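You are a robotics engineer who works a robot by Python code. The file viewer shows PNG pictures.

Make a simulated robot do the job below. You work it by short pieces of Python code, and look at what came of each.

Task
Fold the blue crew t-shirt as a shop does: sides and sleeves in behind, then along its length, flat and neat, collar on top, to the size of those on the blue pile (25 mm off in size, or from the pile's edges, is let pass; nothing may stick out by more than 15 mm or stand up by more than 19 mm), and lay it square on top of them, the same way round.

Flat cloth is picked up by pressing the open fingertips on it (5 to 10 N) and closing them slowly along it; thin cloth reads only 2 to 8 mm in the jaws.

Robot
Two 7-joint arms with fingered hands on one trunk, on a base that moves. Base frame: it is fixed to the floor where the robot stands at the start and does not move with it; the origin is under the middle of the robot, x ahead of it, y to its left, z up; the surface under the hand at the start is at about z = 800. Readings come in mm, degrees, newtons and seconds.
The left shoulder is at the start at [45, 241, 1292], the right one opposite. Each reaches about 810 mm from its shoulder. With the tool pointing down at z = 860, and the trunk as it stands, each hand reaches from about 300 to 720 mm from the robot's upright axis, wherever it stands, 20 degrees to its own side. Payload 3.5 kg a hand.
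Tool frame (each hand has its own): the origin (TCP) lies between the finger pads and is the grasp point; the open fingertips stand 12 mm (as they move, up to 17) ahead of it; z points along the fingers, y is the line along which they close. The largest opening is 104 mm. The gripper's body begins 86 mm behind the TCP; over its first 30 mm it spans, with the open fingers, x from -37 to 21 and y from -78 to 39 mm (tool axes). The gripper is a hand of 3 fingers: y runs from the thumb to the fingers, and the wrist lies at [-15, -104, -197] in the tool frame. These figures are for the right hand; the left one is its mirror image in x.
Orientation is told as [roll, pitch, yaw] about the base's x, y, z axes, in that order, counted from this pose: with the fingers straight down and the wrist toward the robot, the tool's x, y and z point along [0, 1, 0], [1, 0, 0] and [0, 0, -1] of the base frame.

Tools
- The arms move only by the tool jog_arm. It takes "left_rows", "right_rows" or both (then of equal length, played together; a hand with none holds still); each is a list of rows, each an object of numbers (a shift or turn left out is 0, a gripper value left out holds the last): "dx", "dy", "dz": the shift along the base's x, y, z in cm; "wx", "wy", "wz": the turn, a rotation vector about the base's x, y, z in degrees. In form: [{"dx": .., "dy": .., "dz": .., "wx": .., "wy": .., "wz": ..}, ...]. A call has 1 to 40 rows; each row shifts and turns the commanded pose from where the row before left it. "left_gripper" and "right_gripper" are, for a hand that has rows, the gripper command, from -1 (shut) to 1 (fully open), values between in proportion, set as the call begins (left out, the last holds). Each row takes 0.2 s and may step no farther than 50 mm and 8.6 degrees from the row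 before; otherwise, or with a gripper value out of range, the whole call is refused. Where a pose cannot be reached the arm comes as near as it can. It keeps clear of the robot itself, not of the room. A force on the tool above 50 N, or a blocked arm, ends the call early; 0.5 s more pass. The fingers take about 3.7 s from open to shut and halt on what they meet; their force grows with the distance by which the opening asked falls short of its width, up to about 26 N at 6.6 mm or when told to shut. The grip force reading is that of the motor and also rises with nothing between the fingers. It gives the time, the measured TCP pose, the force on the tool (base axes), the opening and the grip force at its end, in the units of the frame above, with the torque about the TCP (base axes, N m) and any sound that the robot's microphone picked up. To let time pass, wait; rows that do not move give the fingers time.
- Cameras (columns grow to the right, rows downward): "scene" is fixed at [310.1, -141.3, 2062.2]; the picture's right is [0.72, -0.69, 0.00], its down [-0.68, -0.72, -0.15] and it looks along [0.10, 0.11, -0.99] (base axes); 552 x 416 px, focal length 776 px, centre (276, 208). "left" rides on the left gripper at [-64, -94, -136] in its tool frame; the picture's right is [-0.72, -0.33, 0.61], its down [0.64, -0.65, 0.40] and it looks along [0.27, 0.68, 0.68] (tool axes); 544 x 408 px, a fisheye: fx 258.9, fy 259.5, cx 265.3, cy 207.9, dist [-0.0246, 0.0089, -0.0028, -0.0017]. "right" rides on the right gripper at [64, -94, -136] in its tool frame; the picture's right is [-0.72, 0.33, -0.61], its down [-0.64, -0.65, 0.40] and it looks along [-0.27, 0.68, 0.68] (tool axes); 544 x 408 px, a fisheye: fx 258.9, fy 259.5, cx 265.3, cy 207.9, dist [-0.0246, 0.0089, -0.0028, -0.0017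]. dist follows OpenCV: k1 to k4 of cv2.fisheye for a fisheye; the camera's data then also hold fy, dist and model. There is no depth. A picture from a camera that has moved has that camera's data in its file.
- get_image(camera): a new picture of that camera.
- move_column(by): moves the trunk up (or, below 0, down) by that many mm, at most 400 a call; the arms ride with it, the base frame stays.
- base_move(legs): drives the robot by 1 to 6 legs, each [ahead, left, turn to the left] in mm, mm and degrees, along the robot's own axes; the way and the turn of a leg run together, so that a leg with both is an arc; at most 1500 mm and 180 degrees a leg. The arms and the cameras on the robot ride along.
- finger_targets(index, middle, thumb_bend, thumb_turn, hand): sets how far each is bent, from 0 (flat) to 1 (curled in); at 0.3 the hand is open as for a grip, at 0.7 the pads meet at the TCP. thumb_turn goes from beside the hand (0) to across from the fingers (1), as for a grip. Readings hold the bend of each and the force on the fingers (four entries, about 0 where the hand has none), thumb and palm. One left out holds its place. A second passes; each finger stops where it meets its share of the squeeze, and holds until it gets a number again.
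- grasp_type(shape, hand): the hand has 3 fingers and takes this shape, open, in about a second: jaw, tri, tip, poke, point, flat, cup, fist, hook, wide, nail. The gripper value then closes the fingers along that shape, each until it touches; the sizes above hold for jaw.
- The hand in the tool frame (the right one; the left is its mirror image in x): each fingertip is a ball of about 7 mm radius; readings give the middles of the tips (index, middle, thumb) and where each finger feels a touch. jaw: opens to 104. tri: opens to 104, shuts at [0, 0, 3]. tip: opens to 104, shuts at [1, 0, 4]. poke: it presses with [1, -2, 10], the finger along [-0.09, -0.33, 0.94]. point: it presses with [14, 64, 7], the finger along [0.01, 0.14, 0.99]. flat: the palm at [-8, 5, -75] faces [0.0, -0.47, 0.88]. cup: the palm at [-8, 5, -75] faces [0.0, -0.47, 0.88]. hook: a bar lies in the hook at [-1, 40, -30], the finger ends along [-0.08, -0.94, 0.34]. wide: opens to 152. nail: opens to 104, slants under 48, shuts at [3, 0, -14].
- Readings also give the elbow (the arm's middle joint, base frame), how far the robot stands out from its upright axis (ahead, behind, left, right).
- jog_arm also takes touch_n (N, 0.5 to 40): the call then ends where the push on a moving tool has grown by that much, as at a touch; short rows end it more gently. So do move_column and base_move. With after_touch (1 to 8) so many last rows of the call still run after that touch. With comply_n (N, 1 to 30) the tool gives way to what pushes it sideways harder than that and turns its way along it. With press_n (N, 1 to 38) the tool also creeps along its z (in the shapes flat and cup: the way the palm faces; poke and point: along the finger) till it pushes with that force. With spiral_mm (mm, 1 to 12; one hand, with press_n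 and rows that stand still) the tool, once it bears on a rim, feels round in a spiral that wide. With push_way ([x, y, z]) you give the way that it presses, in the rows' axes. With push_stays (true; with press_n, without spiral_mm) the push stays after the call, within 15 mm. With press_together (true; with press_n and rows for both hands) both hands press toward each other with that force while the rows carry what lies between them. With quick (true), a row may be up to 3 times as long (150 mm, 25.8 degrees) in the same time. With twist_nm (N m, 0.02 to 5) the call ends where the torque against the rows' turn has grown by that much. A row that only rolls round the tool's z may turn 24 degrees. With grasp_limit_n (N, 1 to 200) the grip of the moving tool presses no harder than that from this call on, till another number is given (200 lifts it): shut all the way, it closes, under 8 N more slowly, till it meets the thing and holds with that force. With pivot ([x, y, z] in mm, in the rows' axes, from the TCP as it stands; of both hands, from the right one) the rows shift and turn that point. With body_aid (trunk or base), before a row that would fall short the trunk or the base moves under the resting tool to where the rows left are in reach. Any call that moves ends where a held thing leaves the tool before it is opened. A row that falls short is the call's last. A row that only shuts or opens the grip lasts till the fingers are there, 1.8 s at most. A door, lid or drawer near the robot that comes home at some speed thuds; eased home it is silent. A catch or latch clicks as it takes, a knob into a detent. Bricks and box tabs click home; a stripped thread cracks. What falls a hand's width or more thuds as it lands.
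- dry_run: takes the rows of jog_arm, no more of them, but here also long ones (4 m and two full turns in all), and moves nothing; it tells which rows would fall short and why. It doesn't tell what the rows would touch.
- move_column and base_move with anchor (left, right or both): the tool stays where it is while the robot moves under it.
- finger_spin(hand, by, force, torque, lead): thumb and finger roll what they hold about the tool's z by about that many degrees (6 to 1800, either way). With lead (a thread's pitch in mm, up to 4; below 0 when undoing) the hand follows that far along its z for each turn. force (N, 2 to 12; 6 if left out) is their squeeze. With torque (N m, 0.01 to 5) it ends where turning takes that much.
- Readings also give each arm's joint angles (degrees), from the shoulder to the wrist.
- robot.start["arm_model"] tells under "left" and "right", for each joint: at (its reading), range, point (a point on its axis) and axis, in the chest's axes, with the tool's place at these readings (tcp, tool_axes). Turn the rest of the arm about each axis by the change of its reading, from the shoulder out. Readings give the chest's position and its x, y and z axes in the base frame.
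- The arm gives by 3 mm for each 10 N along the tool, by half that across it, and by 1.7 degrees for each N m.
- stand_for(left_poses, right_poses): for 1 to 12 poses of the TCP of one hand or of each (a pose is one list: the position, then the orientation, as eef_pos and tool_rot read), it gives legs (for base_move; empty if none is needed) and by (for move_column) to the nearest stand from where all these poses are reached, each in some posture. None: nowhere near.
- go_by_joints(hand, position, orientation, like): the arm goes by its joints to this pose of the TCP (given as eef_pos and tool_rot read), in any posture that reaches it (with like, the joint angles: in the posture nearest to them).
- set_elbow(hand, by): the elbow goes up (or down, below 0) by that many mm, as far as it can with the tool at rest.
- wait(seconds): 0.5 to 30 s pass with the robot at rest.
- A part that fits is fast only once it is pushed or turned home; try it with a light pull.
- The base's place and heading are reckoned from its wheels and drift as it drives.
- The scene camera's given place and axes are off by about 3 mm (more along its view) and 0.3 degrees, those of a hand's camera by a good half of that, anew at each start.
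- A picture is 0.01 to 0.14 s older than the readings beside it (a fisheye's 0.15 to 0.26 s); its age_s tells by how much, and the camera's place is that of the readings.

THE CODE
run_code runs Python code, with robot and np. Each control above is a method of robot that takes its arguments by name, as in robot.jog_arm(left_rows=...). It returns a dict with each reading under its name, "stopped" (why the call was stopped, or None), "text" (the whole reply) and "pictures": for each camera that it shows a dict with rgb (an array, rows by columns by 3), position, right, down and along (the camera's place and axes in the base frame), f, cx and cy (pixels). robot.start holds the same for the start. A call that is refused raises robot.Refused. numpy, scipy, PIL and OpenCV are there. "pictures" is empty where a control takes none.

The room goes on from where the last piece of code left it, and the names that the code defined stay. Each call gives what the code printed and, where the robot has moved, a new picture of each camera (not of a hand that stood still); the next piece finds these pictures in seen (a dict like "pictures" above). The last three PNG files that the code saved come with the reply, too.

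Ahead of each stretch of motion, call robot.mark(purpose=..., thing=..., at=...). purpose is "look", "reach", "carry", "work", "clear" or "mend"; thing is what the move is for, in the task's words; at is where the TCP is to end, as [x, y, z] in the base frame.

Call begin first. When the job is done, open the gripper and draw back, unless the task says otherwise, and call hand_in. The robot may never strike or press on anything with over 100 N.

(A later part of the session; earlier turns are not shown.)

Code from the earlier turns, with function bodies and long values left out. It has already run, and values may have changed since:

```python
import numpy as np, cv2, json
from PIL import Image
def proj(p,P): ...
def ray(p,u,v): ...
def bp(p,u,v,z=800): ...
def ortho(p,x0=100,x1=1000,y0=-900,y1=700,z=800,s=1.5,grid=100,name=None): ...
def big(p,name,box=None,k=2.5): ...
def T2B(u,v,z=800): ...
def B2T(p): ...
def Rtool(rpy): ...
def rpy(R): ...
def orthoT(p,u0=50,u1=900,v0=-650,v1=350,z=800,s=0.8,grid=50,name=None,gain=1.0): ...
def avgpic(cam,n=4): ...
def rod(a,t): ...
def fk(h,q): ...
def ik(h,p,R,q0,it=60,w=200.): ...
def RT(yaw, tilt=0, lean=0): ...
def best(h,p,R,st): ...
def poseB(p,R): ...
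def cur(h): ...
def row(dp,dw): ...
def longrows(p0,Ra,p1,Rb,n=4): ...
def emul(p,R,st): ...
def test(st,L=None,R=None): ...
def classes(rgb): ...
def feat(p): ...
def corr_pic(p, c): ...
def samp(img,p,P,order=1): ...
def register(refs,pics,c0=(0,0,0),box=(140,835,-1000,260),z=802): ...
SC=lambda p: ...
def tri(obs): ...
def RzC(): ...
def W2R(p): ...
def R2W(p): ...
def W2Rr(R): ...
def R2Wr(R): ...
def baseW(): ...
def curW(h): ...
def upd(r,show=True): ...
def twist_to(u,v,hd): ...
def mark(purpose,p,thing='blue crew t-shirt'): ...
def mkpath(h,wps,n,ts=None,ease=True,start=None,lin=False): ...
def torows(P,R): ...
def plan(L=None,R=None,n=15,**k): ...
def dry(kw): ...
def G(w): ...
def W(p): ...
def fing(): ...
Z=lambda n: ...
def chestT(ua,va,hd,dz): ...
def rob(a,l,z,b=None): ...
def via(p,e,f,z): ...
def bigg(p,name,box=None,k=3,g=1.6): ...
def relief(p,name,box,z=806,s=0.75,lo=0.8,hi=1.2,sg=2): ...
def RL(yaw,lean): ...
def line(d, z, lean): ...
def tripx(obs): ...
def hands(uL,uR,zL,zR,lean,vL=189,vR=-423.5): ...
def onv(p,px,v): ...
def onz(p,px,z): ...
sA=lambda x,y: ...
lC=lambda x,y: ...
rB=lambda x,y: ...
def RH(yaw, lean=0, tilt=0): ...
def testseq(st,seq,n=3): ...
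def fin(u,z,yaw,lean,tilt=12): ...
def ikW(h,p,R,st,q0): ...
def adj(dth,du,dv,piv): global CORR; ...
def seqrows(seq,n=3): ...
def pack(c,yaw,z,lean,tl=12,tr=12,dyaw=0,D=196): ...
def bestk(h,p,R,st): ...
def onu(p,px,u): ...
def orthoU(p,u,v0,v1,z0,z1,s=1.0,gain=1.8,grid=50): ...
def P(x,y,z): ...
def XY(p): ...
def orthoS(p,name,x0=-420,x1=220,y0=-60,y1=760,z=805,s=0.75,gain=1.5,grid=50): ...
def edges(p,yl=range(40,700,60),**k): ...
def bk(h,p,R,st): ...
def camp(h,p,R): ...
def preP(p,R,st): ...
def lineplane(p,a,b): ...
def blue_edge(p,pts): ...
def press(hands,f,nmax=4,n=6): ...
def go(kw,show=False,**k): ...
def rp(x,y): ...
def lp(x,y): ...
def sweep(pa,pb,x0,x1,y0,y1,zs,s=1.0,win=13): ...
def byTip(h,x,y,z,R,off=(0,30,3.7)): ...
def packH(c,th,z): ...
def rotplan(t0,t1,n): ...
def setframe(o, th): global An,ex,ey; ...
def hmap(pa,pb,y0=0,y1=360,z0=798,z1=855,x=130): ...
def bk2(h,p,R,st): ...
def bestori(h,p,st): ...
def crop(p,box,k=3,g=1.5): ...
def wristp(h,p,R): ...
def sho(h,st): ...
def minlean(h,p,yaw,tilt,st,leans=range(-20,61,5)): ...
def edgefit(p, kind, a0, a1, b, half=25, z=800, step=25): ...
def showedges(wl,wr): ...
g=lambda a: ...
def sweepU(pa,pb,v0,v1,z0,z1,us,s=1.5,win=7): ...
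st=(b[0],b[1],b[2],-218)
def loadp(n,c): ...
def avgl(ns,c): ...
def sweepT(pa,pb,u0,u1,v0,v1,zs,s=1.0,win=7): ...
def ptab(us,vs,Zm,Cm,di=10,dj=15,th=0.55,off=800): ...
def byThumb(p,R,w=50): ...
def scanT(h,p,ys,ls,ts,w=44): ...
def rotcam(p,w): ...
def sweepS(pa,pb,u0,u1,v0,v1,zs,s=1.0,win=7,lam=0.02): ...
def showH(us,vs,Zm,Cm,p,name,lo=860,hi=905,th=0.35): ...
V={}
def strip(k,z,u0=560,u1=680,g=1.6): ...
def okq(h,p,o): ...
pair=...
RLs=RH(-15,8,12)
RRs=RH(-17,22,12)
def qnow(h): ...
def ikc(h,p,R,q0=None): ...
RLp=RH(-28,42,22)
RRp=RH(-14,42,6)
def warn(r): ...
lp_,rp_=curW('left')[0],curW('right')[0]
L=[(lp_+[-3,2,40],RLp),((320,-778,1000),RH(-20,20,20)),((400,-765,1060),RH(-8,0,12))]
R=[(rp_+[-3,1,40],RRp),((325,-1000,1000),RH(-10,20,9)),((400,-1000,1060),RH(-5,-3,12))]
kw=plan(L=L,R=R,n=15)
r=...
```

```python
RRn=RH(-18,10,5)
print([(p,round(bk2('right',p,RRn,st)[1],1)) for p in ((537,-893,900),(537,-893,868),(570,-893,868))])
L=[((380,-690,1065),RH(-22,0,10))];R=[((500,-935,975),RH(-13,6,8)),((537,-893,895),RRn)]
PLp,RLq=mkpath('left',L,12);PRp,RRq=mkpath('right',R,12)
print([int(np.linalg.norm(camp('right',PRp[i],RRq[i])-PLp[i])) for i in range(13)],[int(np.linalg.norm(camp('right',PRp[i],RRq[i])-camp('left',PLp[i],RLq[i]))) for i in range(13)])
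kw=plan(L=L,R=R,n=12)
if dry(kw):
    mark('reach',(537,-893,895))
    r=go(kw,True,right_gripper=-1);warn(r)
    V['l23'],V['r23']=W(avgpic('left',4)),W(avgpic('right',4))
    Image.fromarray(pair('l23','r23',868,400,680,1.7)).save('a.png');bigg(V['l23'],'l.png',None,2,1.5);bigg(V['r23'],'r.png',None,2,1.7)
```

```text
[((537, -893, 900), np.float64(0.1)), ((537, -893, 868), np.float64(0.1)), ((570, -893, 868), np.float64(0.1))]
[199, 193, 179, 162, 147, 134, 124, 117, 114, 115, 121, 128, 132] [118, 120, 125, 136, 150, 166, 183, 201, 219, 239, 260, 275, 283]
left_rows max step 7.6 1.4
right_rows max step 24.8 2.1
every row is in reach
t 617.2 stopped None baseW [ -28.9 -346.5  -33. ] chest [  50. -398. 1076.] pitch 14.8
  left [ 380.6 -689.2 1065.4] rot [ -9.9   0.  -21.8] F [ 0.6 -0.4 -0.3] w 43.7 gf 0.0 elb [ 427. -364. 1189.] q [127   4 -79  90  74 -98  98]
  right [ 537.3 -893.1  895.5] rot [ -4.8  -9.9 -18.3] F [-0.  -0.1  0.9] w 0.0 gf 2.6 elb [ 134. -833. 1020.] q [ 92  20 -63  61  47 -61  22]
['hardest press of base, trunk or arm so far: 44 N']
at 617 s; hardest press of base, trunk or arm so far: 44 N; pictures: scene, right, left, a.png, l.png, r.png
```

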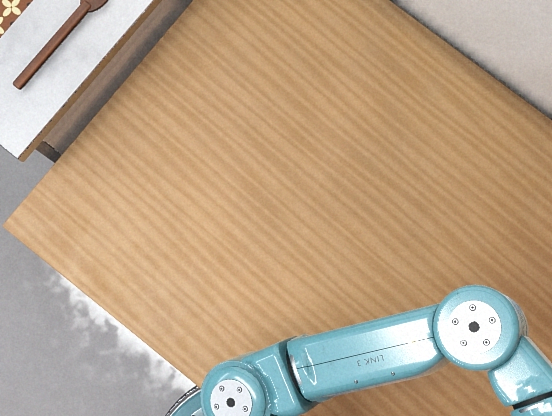

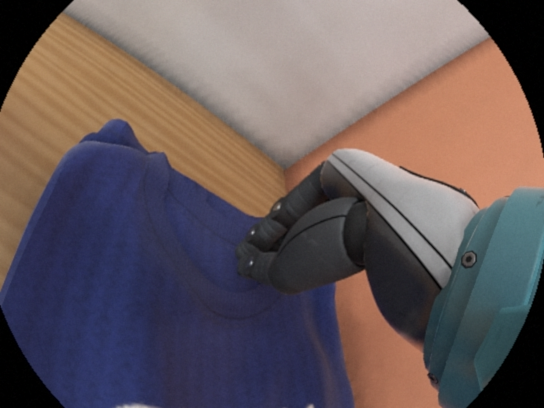

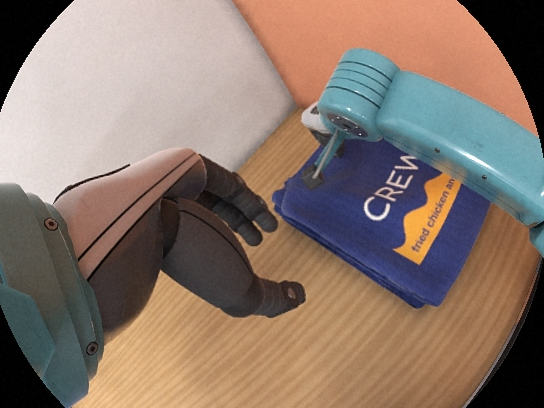

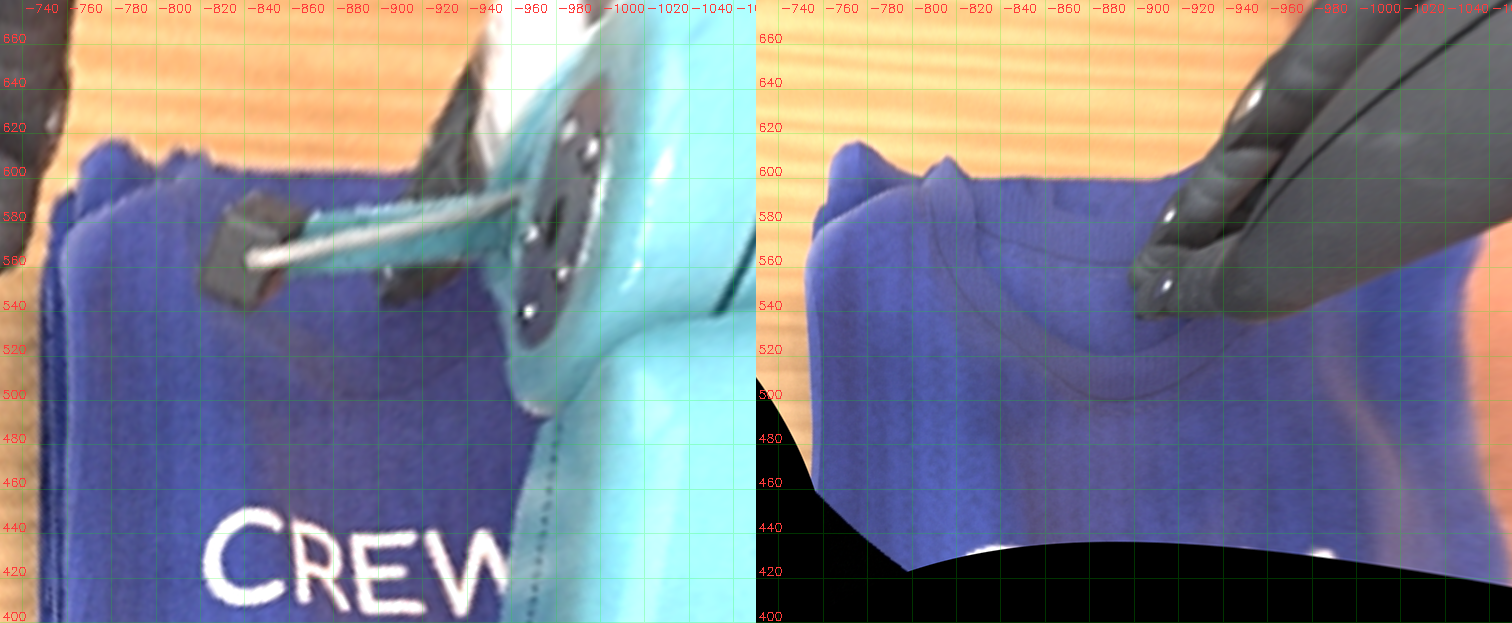

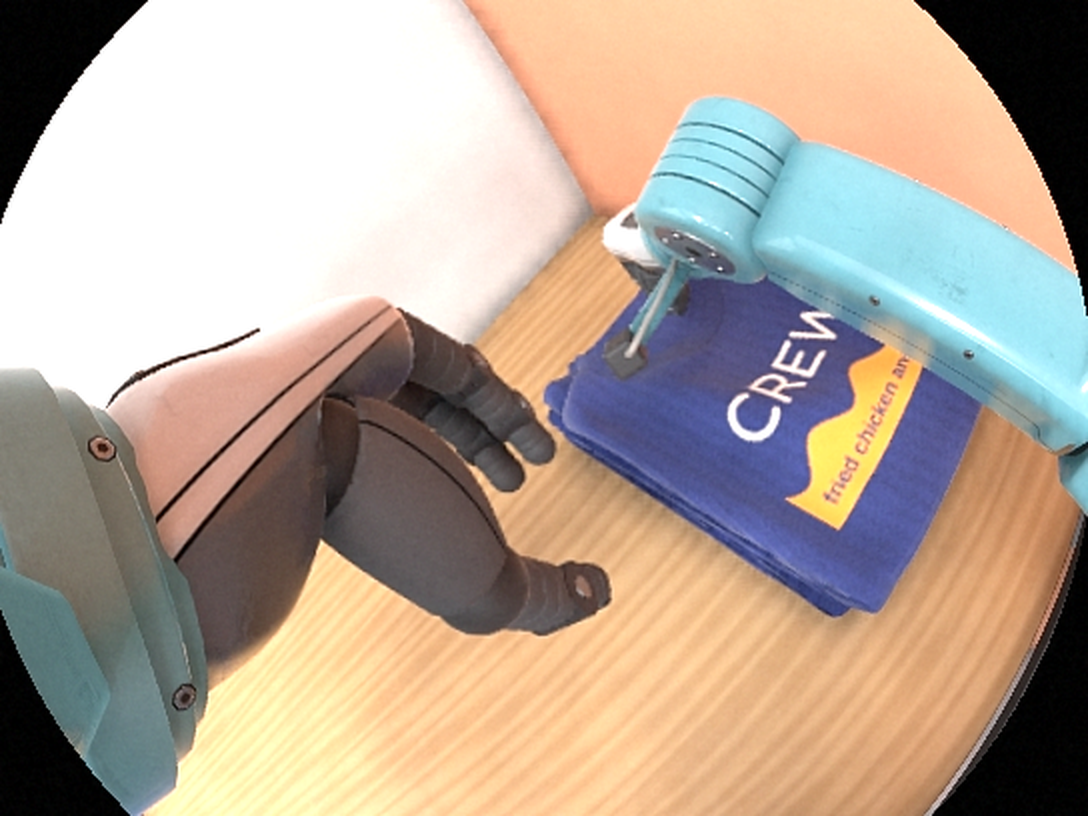

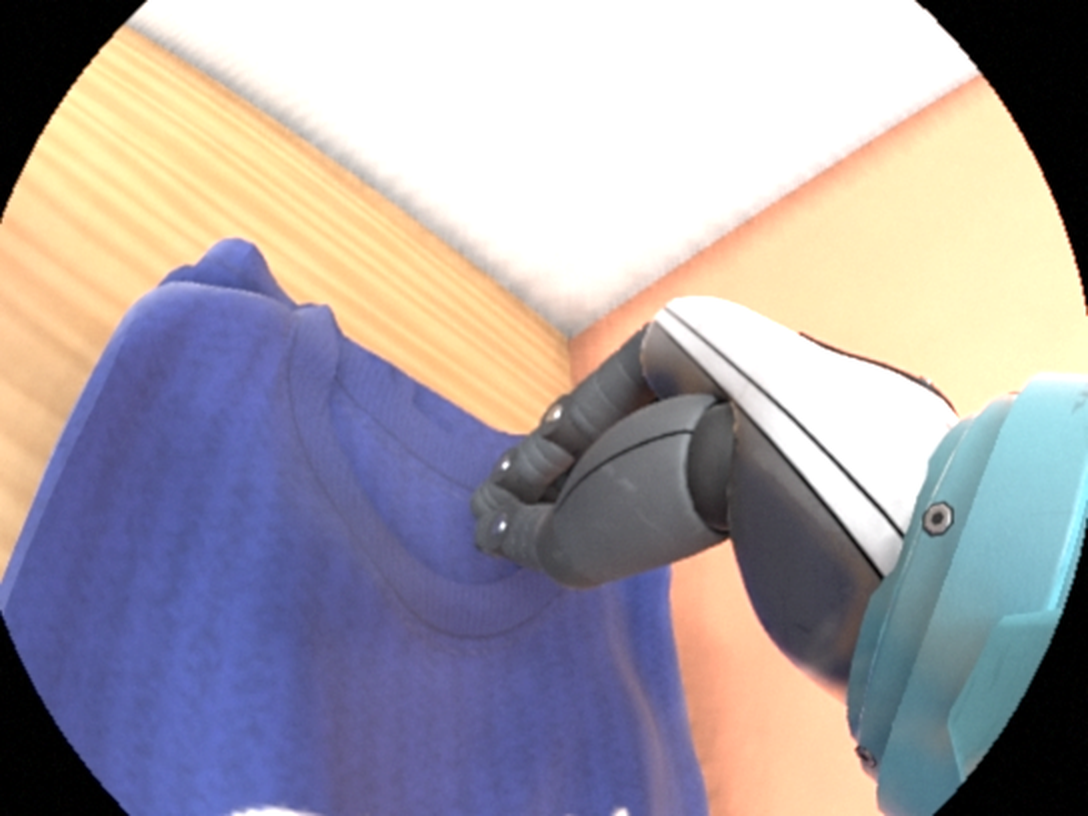

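```python
mark('work',(564,-893,872))
kw=plan(R=[((541,-892,874),RRn)],n=5)
r=go(kw,True,touch_n=3,right_gripper=-1)
press(['right'],4,nmax=3,n=5)
V['r24']=W(avgpic('right',2))
rp_=curW('right')[0]
kw=plan(R=[(rp_+[22,0,0],RRn)],n=9,ease=False)
if dry(kw):
    r=go(kw,True,press_n=4);warn(r)
    V['l25'],V['r25']=W(avgpic('left',3)),W(avgpic('right',3))
    Image.fromarray(np.vstack([pair('r24','r25',868,440,680,1.7),pair('l23','l25',878,240,640,1.5)])).save('a.png');bigg(V['r25'],'r.png',None,2,1.7)
```

```text
right_rows max step 5.6 0.1
t 618.8 stopped None baseW [ -28.9 -346.5  -33. ] chest [  50. -398. 1076.] pitch 14.8
  left [ 380.5 -689.3 1065.3] rot [ -9.9   0.  -21.8] F [ 0.7 -0.1 -0.2] w 43.7 gf 0.0 elb [ 427. -364. 1189.] q [127   4 -79  90  74 -98  98]
  right [ 539.9 -891.7  873.8] rot [ -5.1 -10.2 -17.7] F [0.4 0.1 0.7] w 0.0 gf 25.8 elb [ 133. -831. 1008.] q [ 90  20 -64  60  45 -58  23]
press [3.7] [np.float64(871.7)]
right_rows max step 2.4 0.0
every row is in reach
t 622.8 stopped None baseW [ -28.8 -346.5  -33. ] chest [  50. -397. 1076.] pitch 14.8
  left [ 380.3 -689.2 1065.5] rot [ -9.9   0.  -21.7] F [ 0.6  0.  -0.2] w 43.7 gf 0.1 elb [ 427. -364. 1189.] q [127   4 -79  90  74 -98  98]
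  right [ 562.9 -891.4  871.6] rot [ -5.  -10.1 -18.3] F [-1.6 -0.1  2.2] w 0.0 gf 25.6 elb [ 157. -808. 1017.] q [ 92  13 -63  49  46 -55  19]
['hardest press of base, trunk or arm so far: 44 N']
at 627 s; hardest press of base, trunk or arm so far: 44 N; pictures: scene, right, a.png, r.png
```

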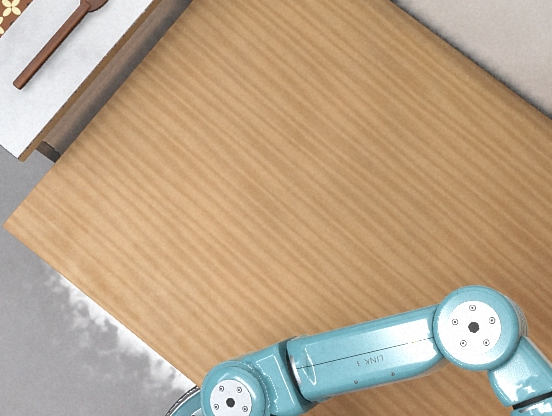

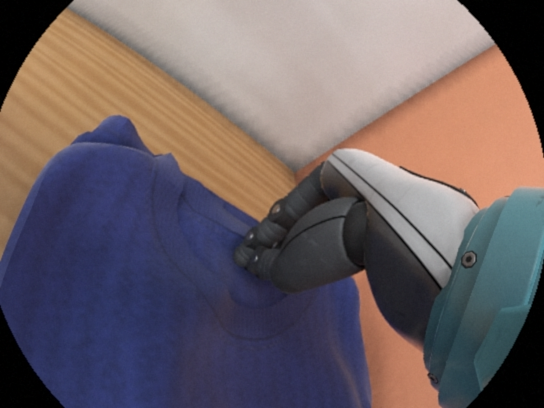

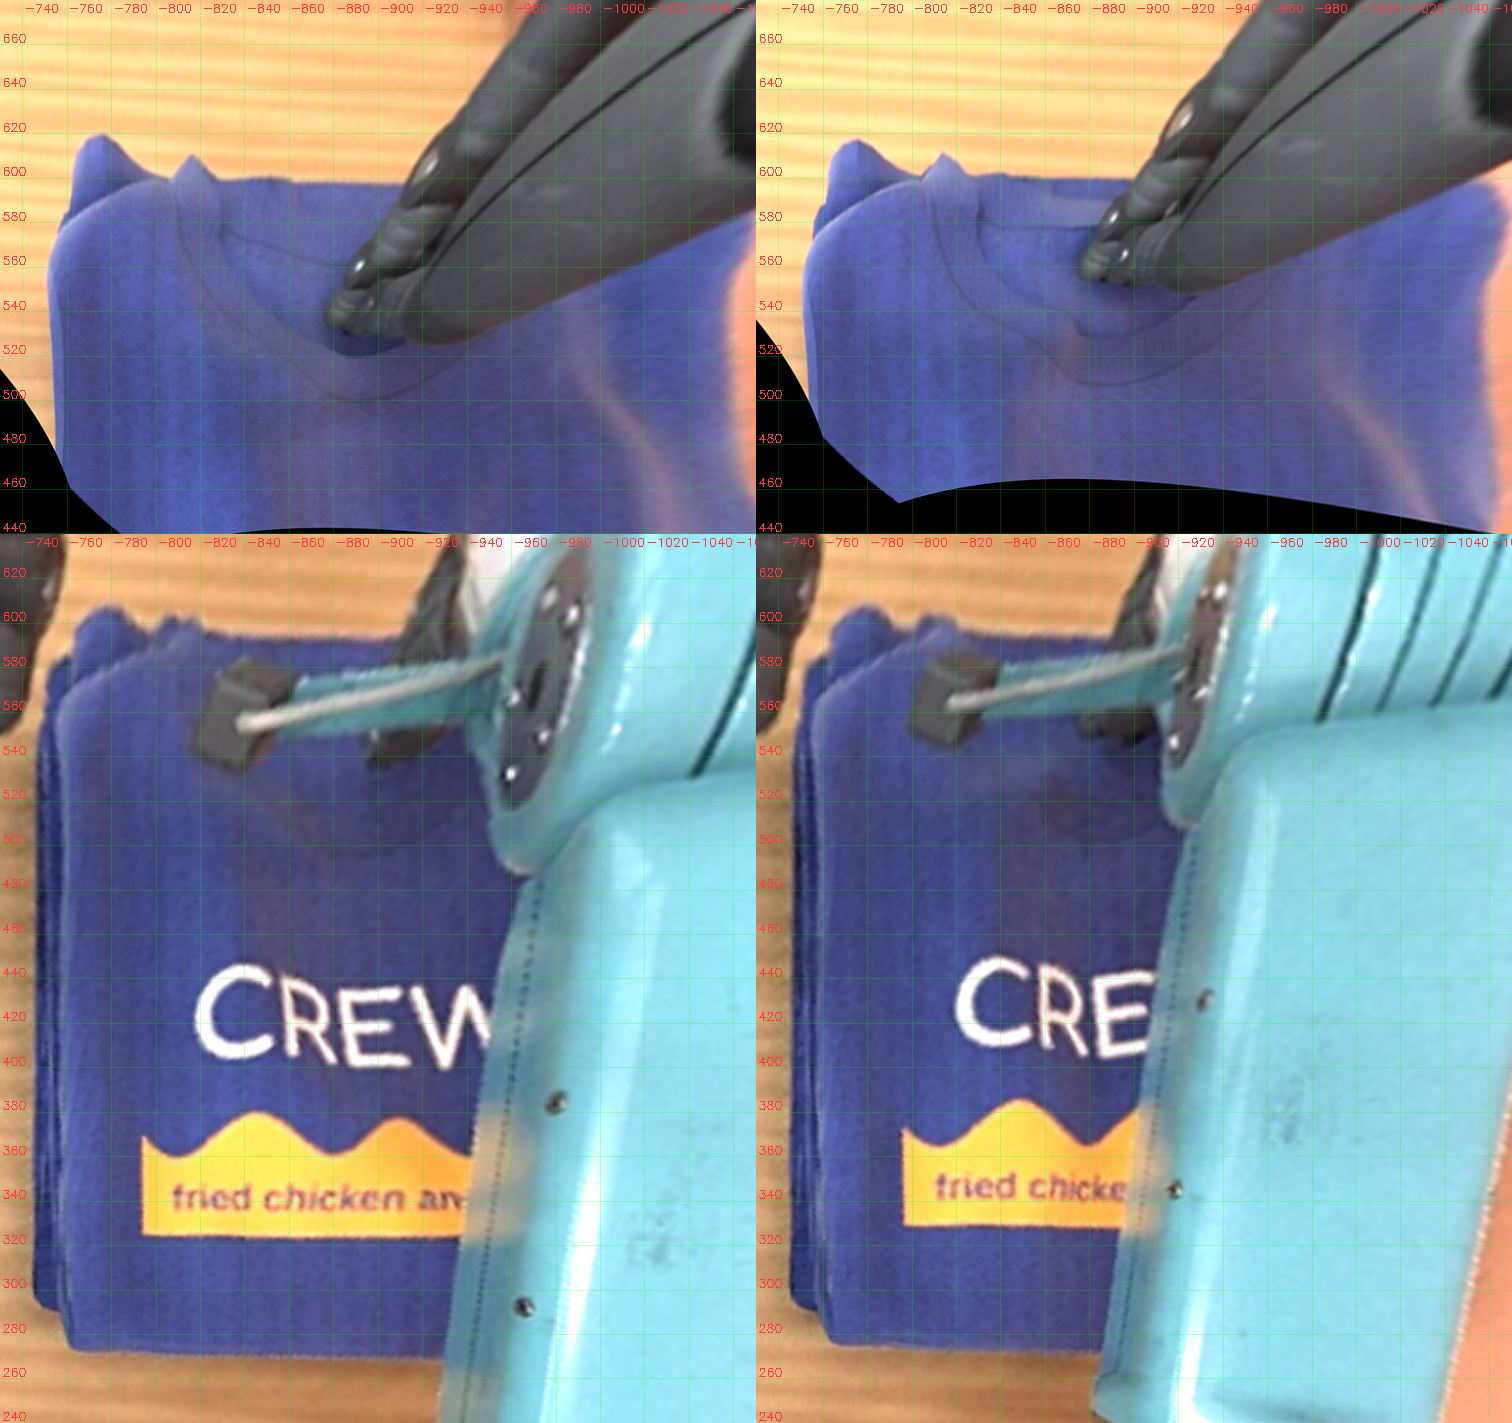

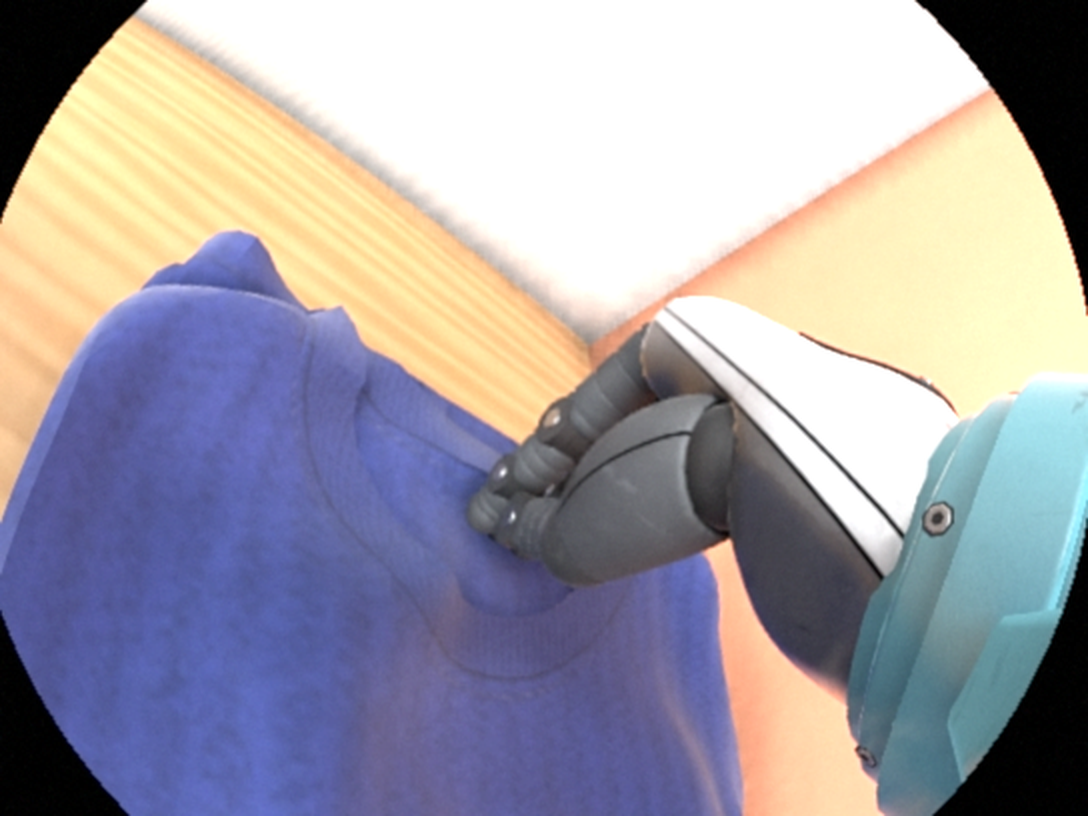

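```python
rp_=curW('right')[0]
L=[((400,-705,1045),RH(-21,1,10)),((485,-770,960),RH(-17,6,12)),((522,-798,898),RLs)]
R=[(rp_+[-3,-3,28],RRn),((535,-975,915),RH(-17,19,11)),((522,-990,898),RRs)]
ts_=[0,0.25,0.7,1]
PLp,RLq=mkpath('left',L,14,ts=ts_);PRp,RRq=mkpath('right',R,14,ts=ts_)
print([int(np.linalg.norm(camp('right',PRp[i],RRq[i])-PLp[i])) for i in range(15)],[int(np.linalg.norm(camp('right',PRp[i],RRq[i])-camp('left',PLp[i],RLq[i]))) for i in range(15)])
print([int(np.linalg.norm(camp('right',PRp[i],RRq[i])-(PLp[i]+RLq[i]@[0,-40,-80]))) for i in range(15)])
kw=plan(L=L,R=R,n=14,ts=ts_)
ok=dry(kw)
```

```text
[158, 154, 143, 129, 114, 98, 85, 82, 88, 98, 108, 119, 130, 138, 141] [315, 310, 298, 280, 262, 243, 220, 195, 172, 151, 132, 115, 101, 90, 86]
[239, 234, 223, 206, 189, 171, 153, 138, 128, 120, 114, 111, 110, 110, 110]
left_rows max step 28.4 1.2
right_rows max step 20.6 2.0
every row is in reach
at 631 s; hardest press of base, trunk or arm so far: 44 N; pictures: scene
```

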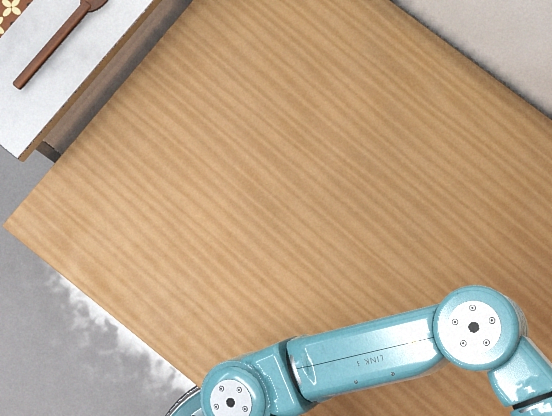

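```python
L=[((410,-690,1045),RH(-21,1,10)),((500,-750,955),RH(-18,6,12)),((522,-798,898),RH(-17,8,13))]
PLp,RLq=mkpath('left',L,14,ts=ts_)
print([int(np.linalg.norm(camp('right',PRp[i],RRq[i])-PLp[i])) for i in range(15)],[int(np.linalg.norm(camp('right',PRp[i],RRq[i])-camp('left',PLp[i],RLq[i]))) for i in range(15)])
RLs=RH(-17,8,13)
kw=plan(L=L,R=R,n=14,ts=ts_)
if dry(kw):
    mark('reach',(522,-894,898))
    r=go(kw,True,left_gripper=-1,right_gripper=-1);warn(r)
    if not r.get('stopped'):
        mark('work',(542,-894,879))
        r=go(plan(L=[((522,-798,880),RLs)],R=[((522,-991,878),RRs)],n=4),True,touch_n=4,left_gripper=-1,right_gripper=-1)
        press(['left','right'],4,nmax=3,n=4)
        V['l26'],V['r26']=W(avgpic('left',2)),W(avgpic('right',2))
        bigg(V['l26'],'l.png',None,2,1.6);bigg(V['r26'],'r.png',None,2,1.6)
```

```text
[158, 153, 144, 131, 120, 108, 103, 106, 115, 125, 130, 136, 140, 141, 141] [315, 310, 297, 279, 261, 241, 218, 195, 174, 155, 138, 122, 107, 96, 91]
left_rows max step 29.7 1.1
right_rows max step 20.6 2.0
every row is in reach
t 635.2 stopped None baseW [ -28.8 -346.5  -33. ] chest [  50. -398. 1076.] pitch 14.8
  left [ 522.  -797.9  897.8] rot [-13.4  -7.9 -17.2] F [ 0.6  0.4 -0.1] w 0.0 gf 3.0 elb [ 410. -422. 1078.] q [106  -7 -93  55  50 -69  90]
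  right [ 522.1 -990.6  896.3] rot [-12.2 -21.4 -16.7] F [ 0.7 -0.2  0.7] w 0.0 gf 2.6 elb [  98. -856. 1002.] q [ 88  28 -60  60  40 -45  16]
['hardest press of base, trunk or arm so far: 44 N']
left_rows max step 5.7 0.2
right_rows max step 5.8 0.2
t 636.6 stopped None baseW [ -28.8 -346.5  -33. ] chest [  50. -398. 1076.] pitch 14.8
  left [ 522.  -799.1  880.2] rot [-13.   -8.2 -17.3] F [ 1.2 -0.2  1.4] w 0.0 gf 26.3 elb [ 408. -424. 1063.] q [104  -7 -92  54  46 -69  90]
  right [ 521.8 -991.   878.8] rot [-12.1 -22.2 -17.2] F [1.2 0.2 1.6] w 0.0 gf 25.8 elb [  95. -854.  992.] q [ 86  28 -60  60  38 -43  18]
press [3.5, 3.4] [np.float64(879.0), np.float64(877.2)]
at 641 s; hardest press of base, trunk or arm so far: 44 N; pictures: scene, right, left, l.png, r.png
```

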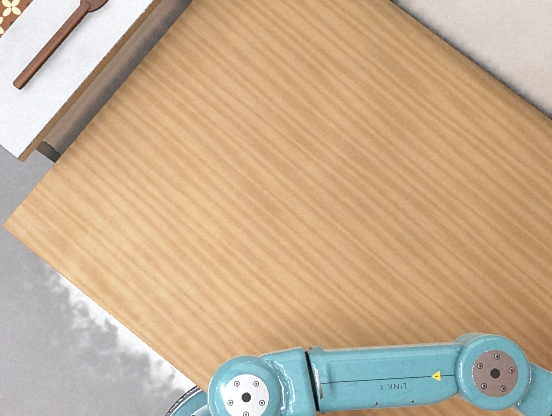

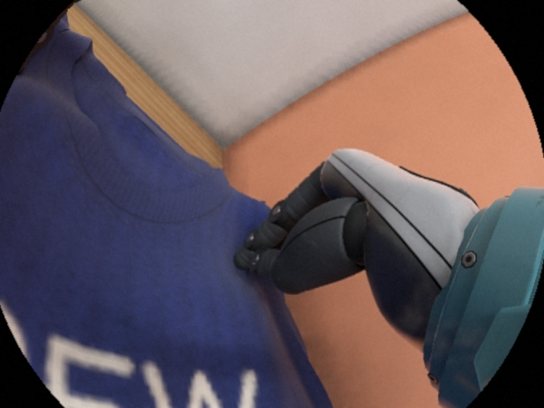

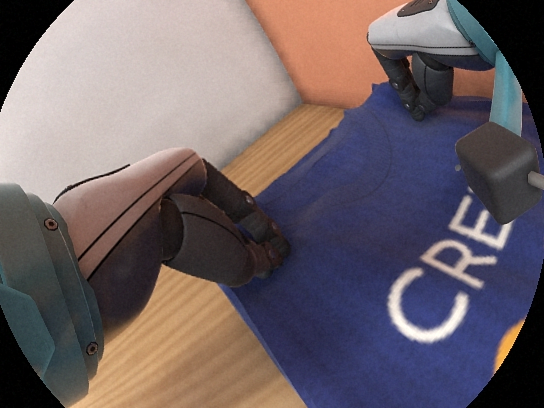

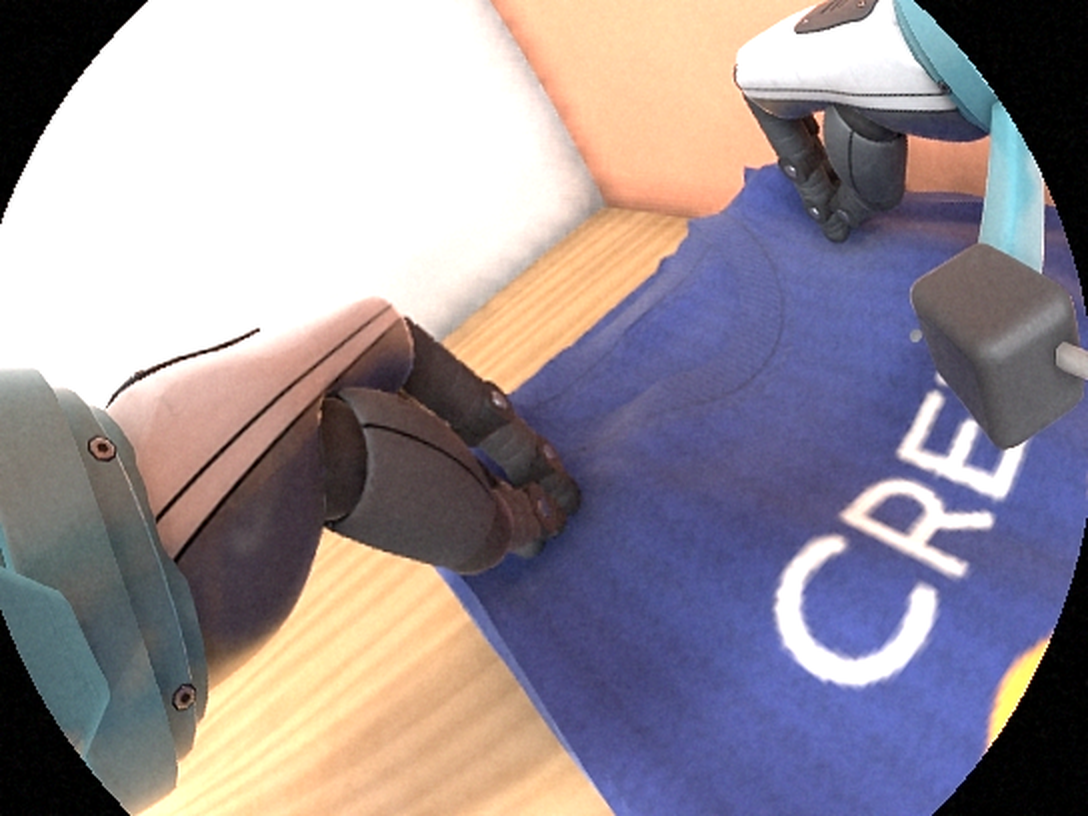

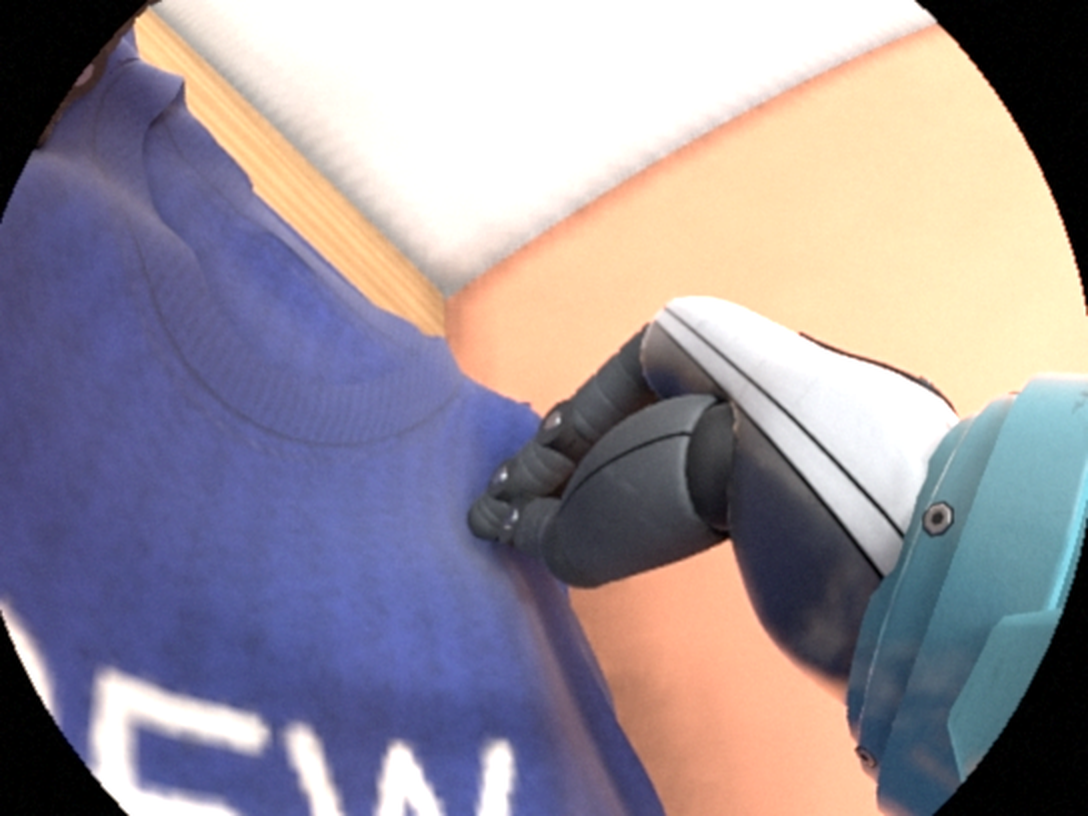

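```python
lp_,rp_=curW('left')[0],curW('right')[0]
kw=plan(L=[(lp_+[22,0,0],RLs)],R=[(rp_+[20,-6,0],RH(-17,23,12))],n=9,ease=False)
if dry(kw):
    r=go(kw,True,press_n=4);warn(r)
    V['l27'],V['r27']=W(avgpic('left',2)),W(avgpic('right',2))
    Image.fromarray(np.vstack([pair('l26','l27',880,380,680),pair('r26','r27',868,480,680)])).save('b.png')
    lp_,rp_=curW('left')[0],curW('right')[0]
    L=[(lp_+[0,0,35],RLs),((490,-775,1005),RH(-10,3,12)),((400,-740,1060),RH(-8,0,12))]
    R=[(rp_+[0,0,35],RH(-17,23,12)),((485,-1000,1005),RH(-12,12,13)),((400,-1000,1060),RH(-5,-3,12))]
    kw=plan(L=L,R=R,n=15)
    if dry(kw):
        mark('clear',(400,-870,1060))
        r=go(kw,True,left_gripper=G(50),right_gripper=G(50));warn(r)
        V['l28'],V['r28']=W(avgpic('left',10)),W(avgpic('right',10));wl,wr=V['l28'],V['r28']
        Image.fromarray(np.hstack([orthoT(p,240,700,-1080,-710,876,0.5,20,None,1.5) for p in (wl,wr)])).save('a.png')
        us,vs,Zm,Cm=sweepS(wl,rotcam(wr,(0,-0.6,0)),260,635,-1045,-750,np.arange(862,908,1.0));ptab(us,vs,Zm,Cm,15,15,0.35);showH(us,vs,Zm,Cm,wr,'h.png')
```

```text
left_rows max step 2.4 0.0
right_rows max step 2.3 0.1
every row is in reach
t 647.3 stopped None baseW [ -28.9 -346.5  -33. ] chest [  49. -397. 1076.] pitch 14.7
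  left [ 543.1 -799.2  877.8] rot [-12.6  -7.9 -17. ] F [-2.4 -0.3  3.3] w 0.0 gf 25.8 elb [ 404. -429. 1060.] q [103  -9 -91  47  47 -66  86]
  right [ 542.1 -997.   877.9] rot [-12.  -22.9 -17.2] F [-0.8  0.3  2.2] w 0.0 gf 26.0 elb [ 118. -840.  999.] q [ 88  22 -60  50  40 -39  14]
['hardest press of base, trunk or arm so far: 44 N']
left_rows max step 20.9 1.5
right_rows max step 20.1 3.0
every row is in reach
t 654.9 stopped None baseW [ -28.9 -346.5  -33. ] chest [  50. -398. 1075.] pitch 14.8
  left [ 401.3 -739.7 1057.9] rot [-12.   -0.2  -7.9] F [ 1.1  0.4 -0.1] w 49.2 gf 0.1 elb [ 387. -407. 1197.] q [130  -7 -87  70  74 -96 104]
  right [  400.6 -1000.3  1058.8] rot [-11.8   2.7  -4.8] F [-0.3 -0.1  0.5] w 49.7 gf 0.1 elb [  87. -866. 1119.] q [112  30 -55  50  66 -87 -18]
['hardest press of base, trunk or arm so far: 44 N']
   v  755  770  785  800  815  830  845  860  875  890  905  920  935  950  965  980  995 1010 1025 1040
 630    .    .    .    .    .    .    .    .    .    .    .   62    .   62    .    .   81    .   71   68
 615    .    .    .   72    .    .    .    .    .    .    .   64   66    .    .    .    .    .    .   79
 600   65   83    .    .    .    .    .   72    .    .    .   66   76    .    .    .    .    .   76   80
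 585   62   62   62    .    .   81    .   73    .    .    .    .   80   78    .    .   88    .   76   76
 570    .   62   91   86   79    .   75   73   73   73   73    .   78   78   80   80   88    .   77   76
 555   78   62   88   81   78   75   74   73   70   69   68   70   77   78   78   78   85  102   78   76
 540   79   87   82   80   80    .    .   97   95   69   69   70   73   76   75   77   79   84   80  106
 525   77   87   81   81   83   84    .   96   95   94   70   72   73   75  104   78   80   83   83  107
 510   76   86   81   82   62   87   85   79    .   70   70   72   73   77  105  106   81   83   83  100
 495   72   85   81   82   63   89   86   80   75   71   71   73   76   80  106  107   83   83   82  100
 480   72   84   81   82   88   91   87   80   75   73   72   76   79   83   86  107   85   84   82  107
 465    .   83   81   81   88   91   87   81   76  100   74   78   81   85   90  107   87   85   82   80
 450   82   83   81   81   88   92   88   82   77   76   78   79   81   88   91   92   65   86   83   79
 435   81   83   81   80   87   90   90   85   79   78   80   80   82   89   93   93   63   63   83   78
 420   79   85   81   80   85   89   91   86   81   81   82   81   82   88   93   93   93   64   81   77
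 405   78   86   82   79   82   89   92   89   84   84   84   83   84   89   93   93   94   63  100   77
 390   78   87   82   79   81   88   92   90   87   87   86   84   85   92   93   91   94   64  100   78
 375    .    .   81   79   81   86   90   90   88   89   86   84   85   95   93   90   93   96   62   79
 360    .    .    .   80   81   83   86   88   87   86   86   90   91   94   93   89   91   95    .   81
 345    .    .    .    .   81   83   85   88   86   84   86   90   92   94   93   89   89   91   84   80
 330    .    .    .    .    .   84   84   85   84   83   84   88   91   94   93   90   89   90   84  106
 315    .    .    .    .    .    .   84   84   83   82   82   85   90   92   92   91   89   89   83   81
 300    .    .    .    .    .    .    .   84   84   81   81   82   86   89   91   91   90   62   84   77
 285    .    .    .    .    .    .    .    .   83   81   80   80   81   86   90   91   90   62    .   76
 270    .    .    .    .    .    .    .    .    .    .    .    .    .    .    .    .    .    .    .   76
at 655 s; hardest press of base, trunk or arm so far: 44 N; pictures: scene, right, left, b.png, a.png, h.png
```

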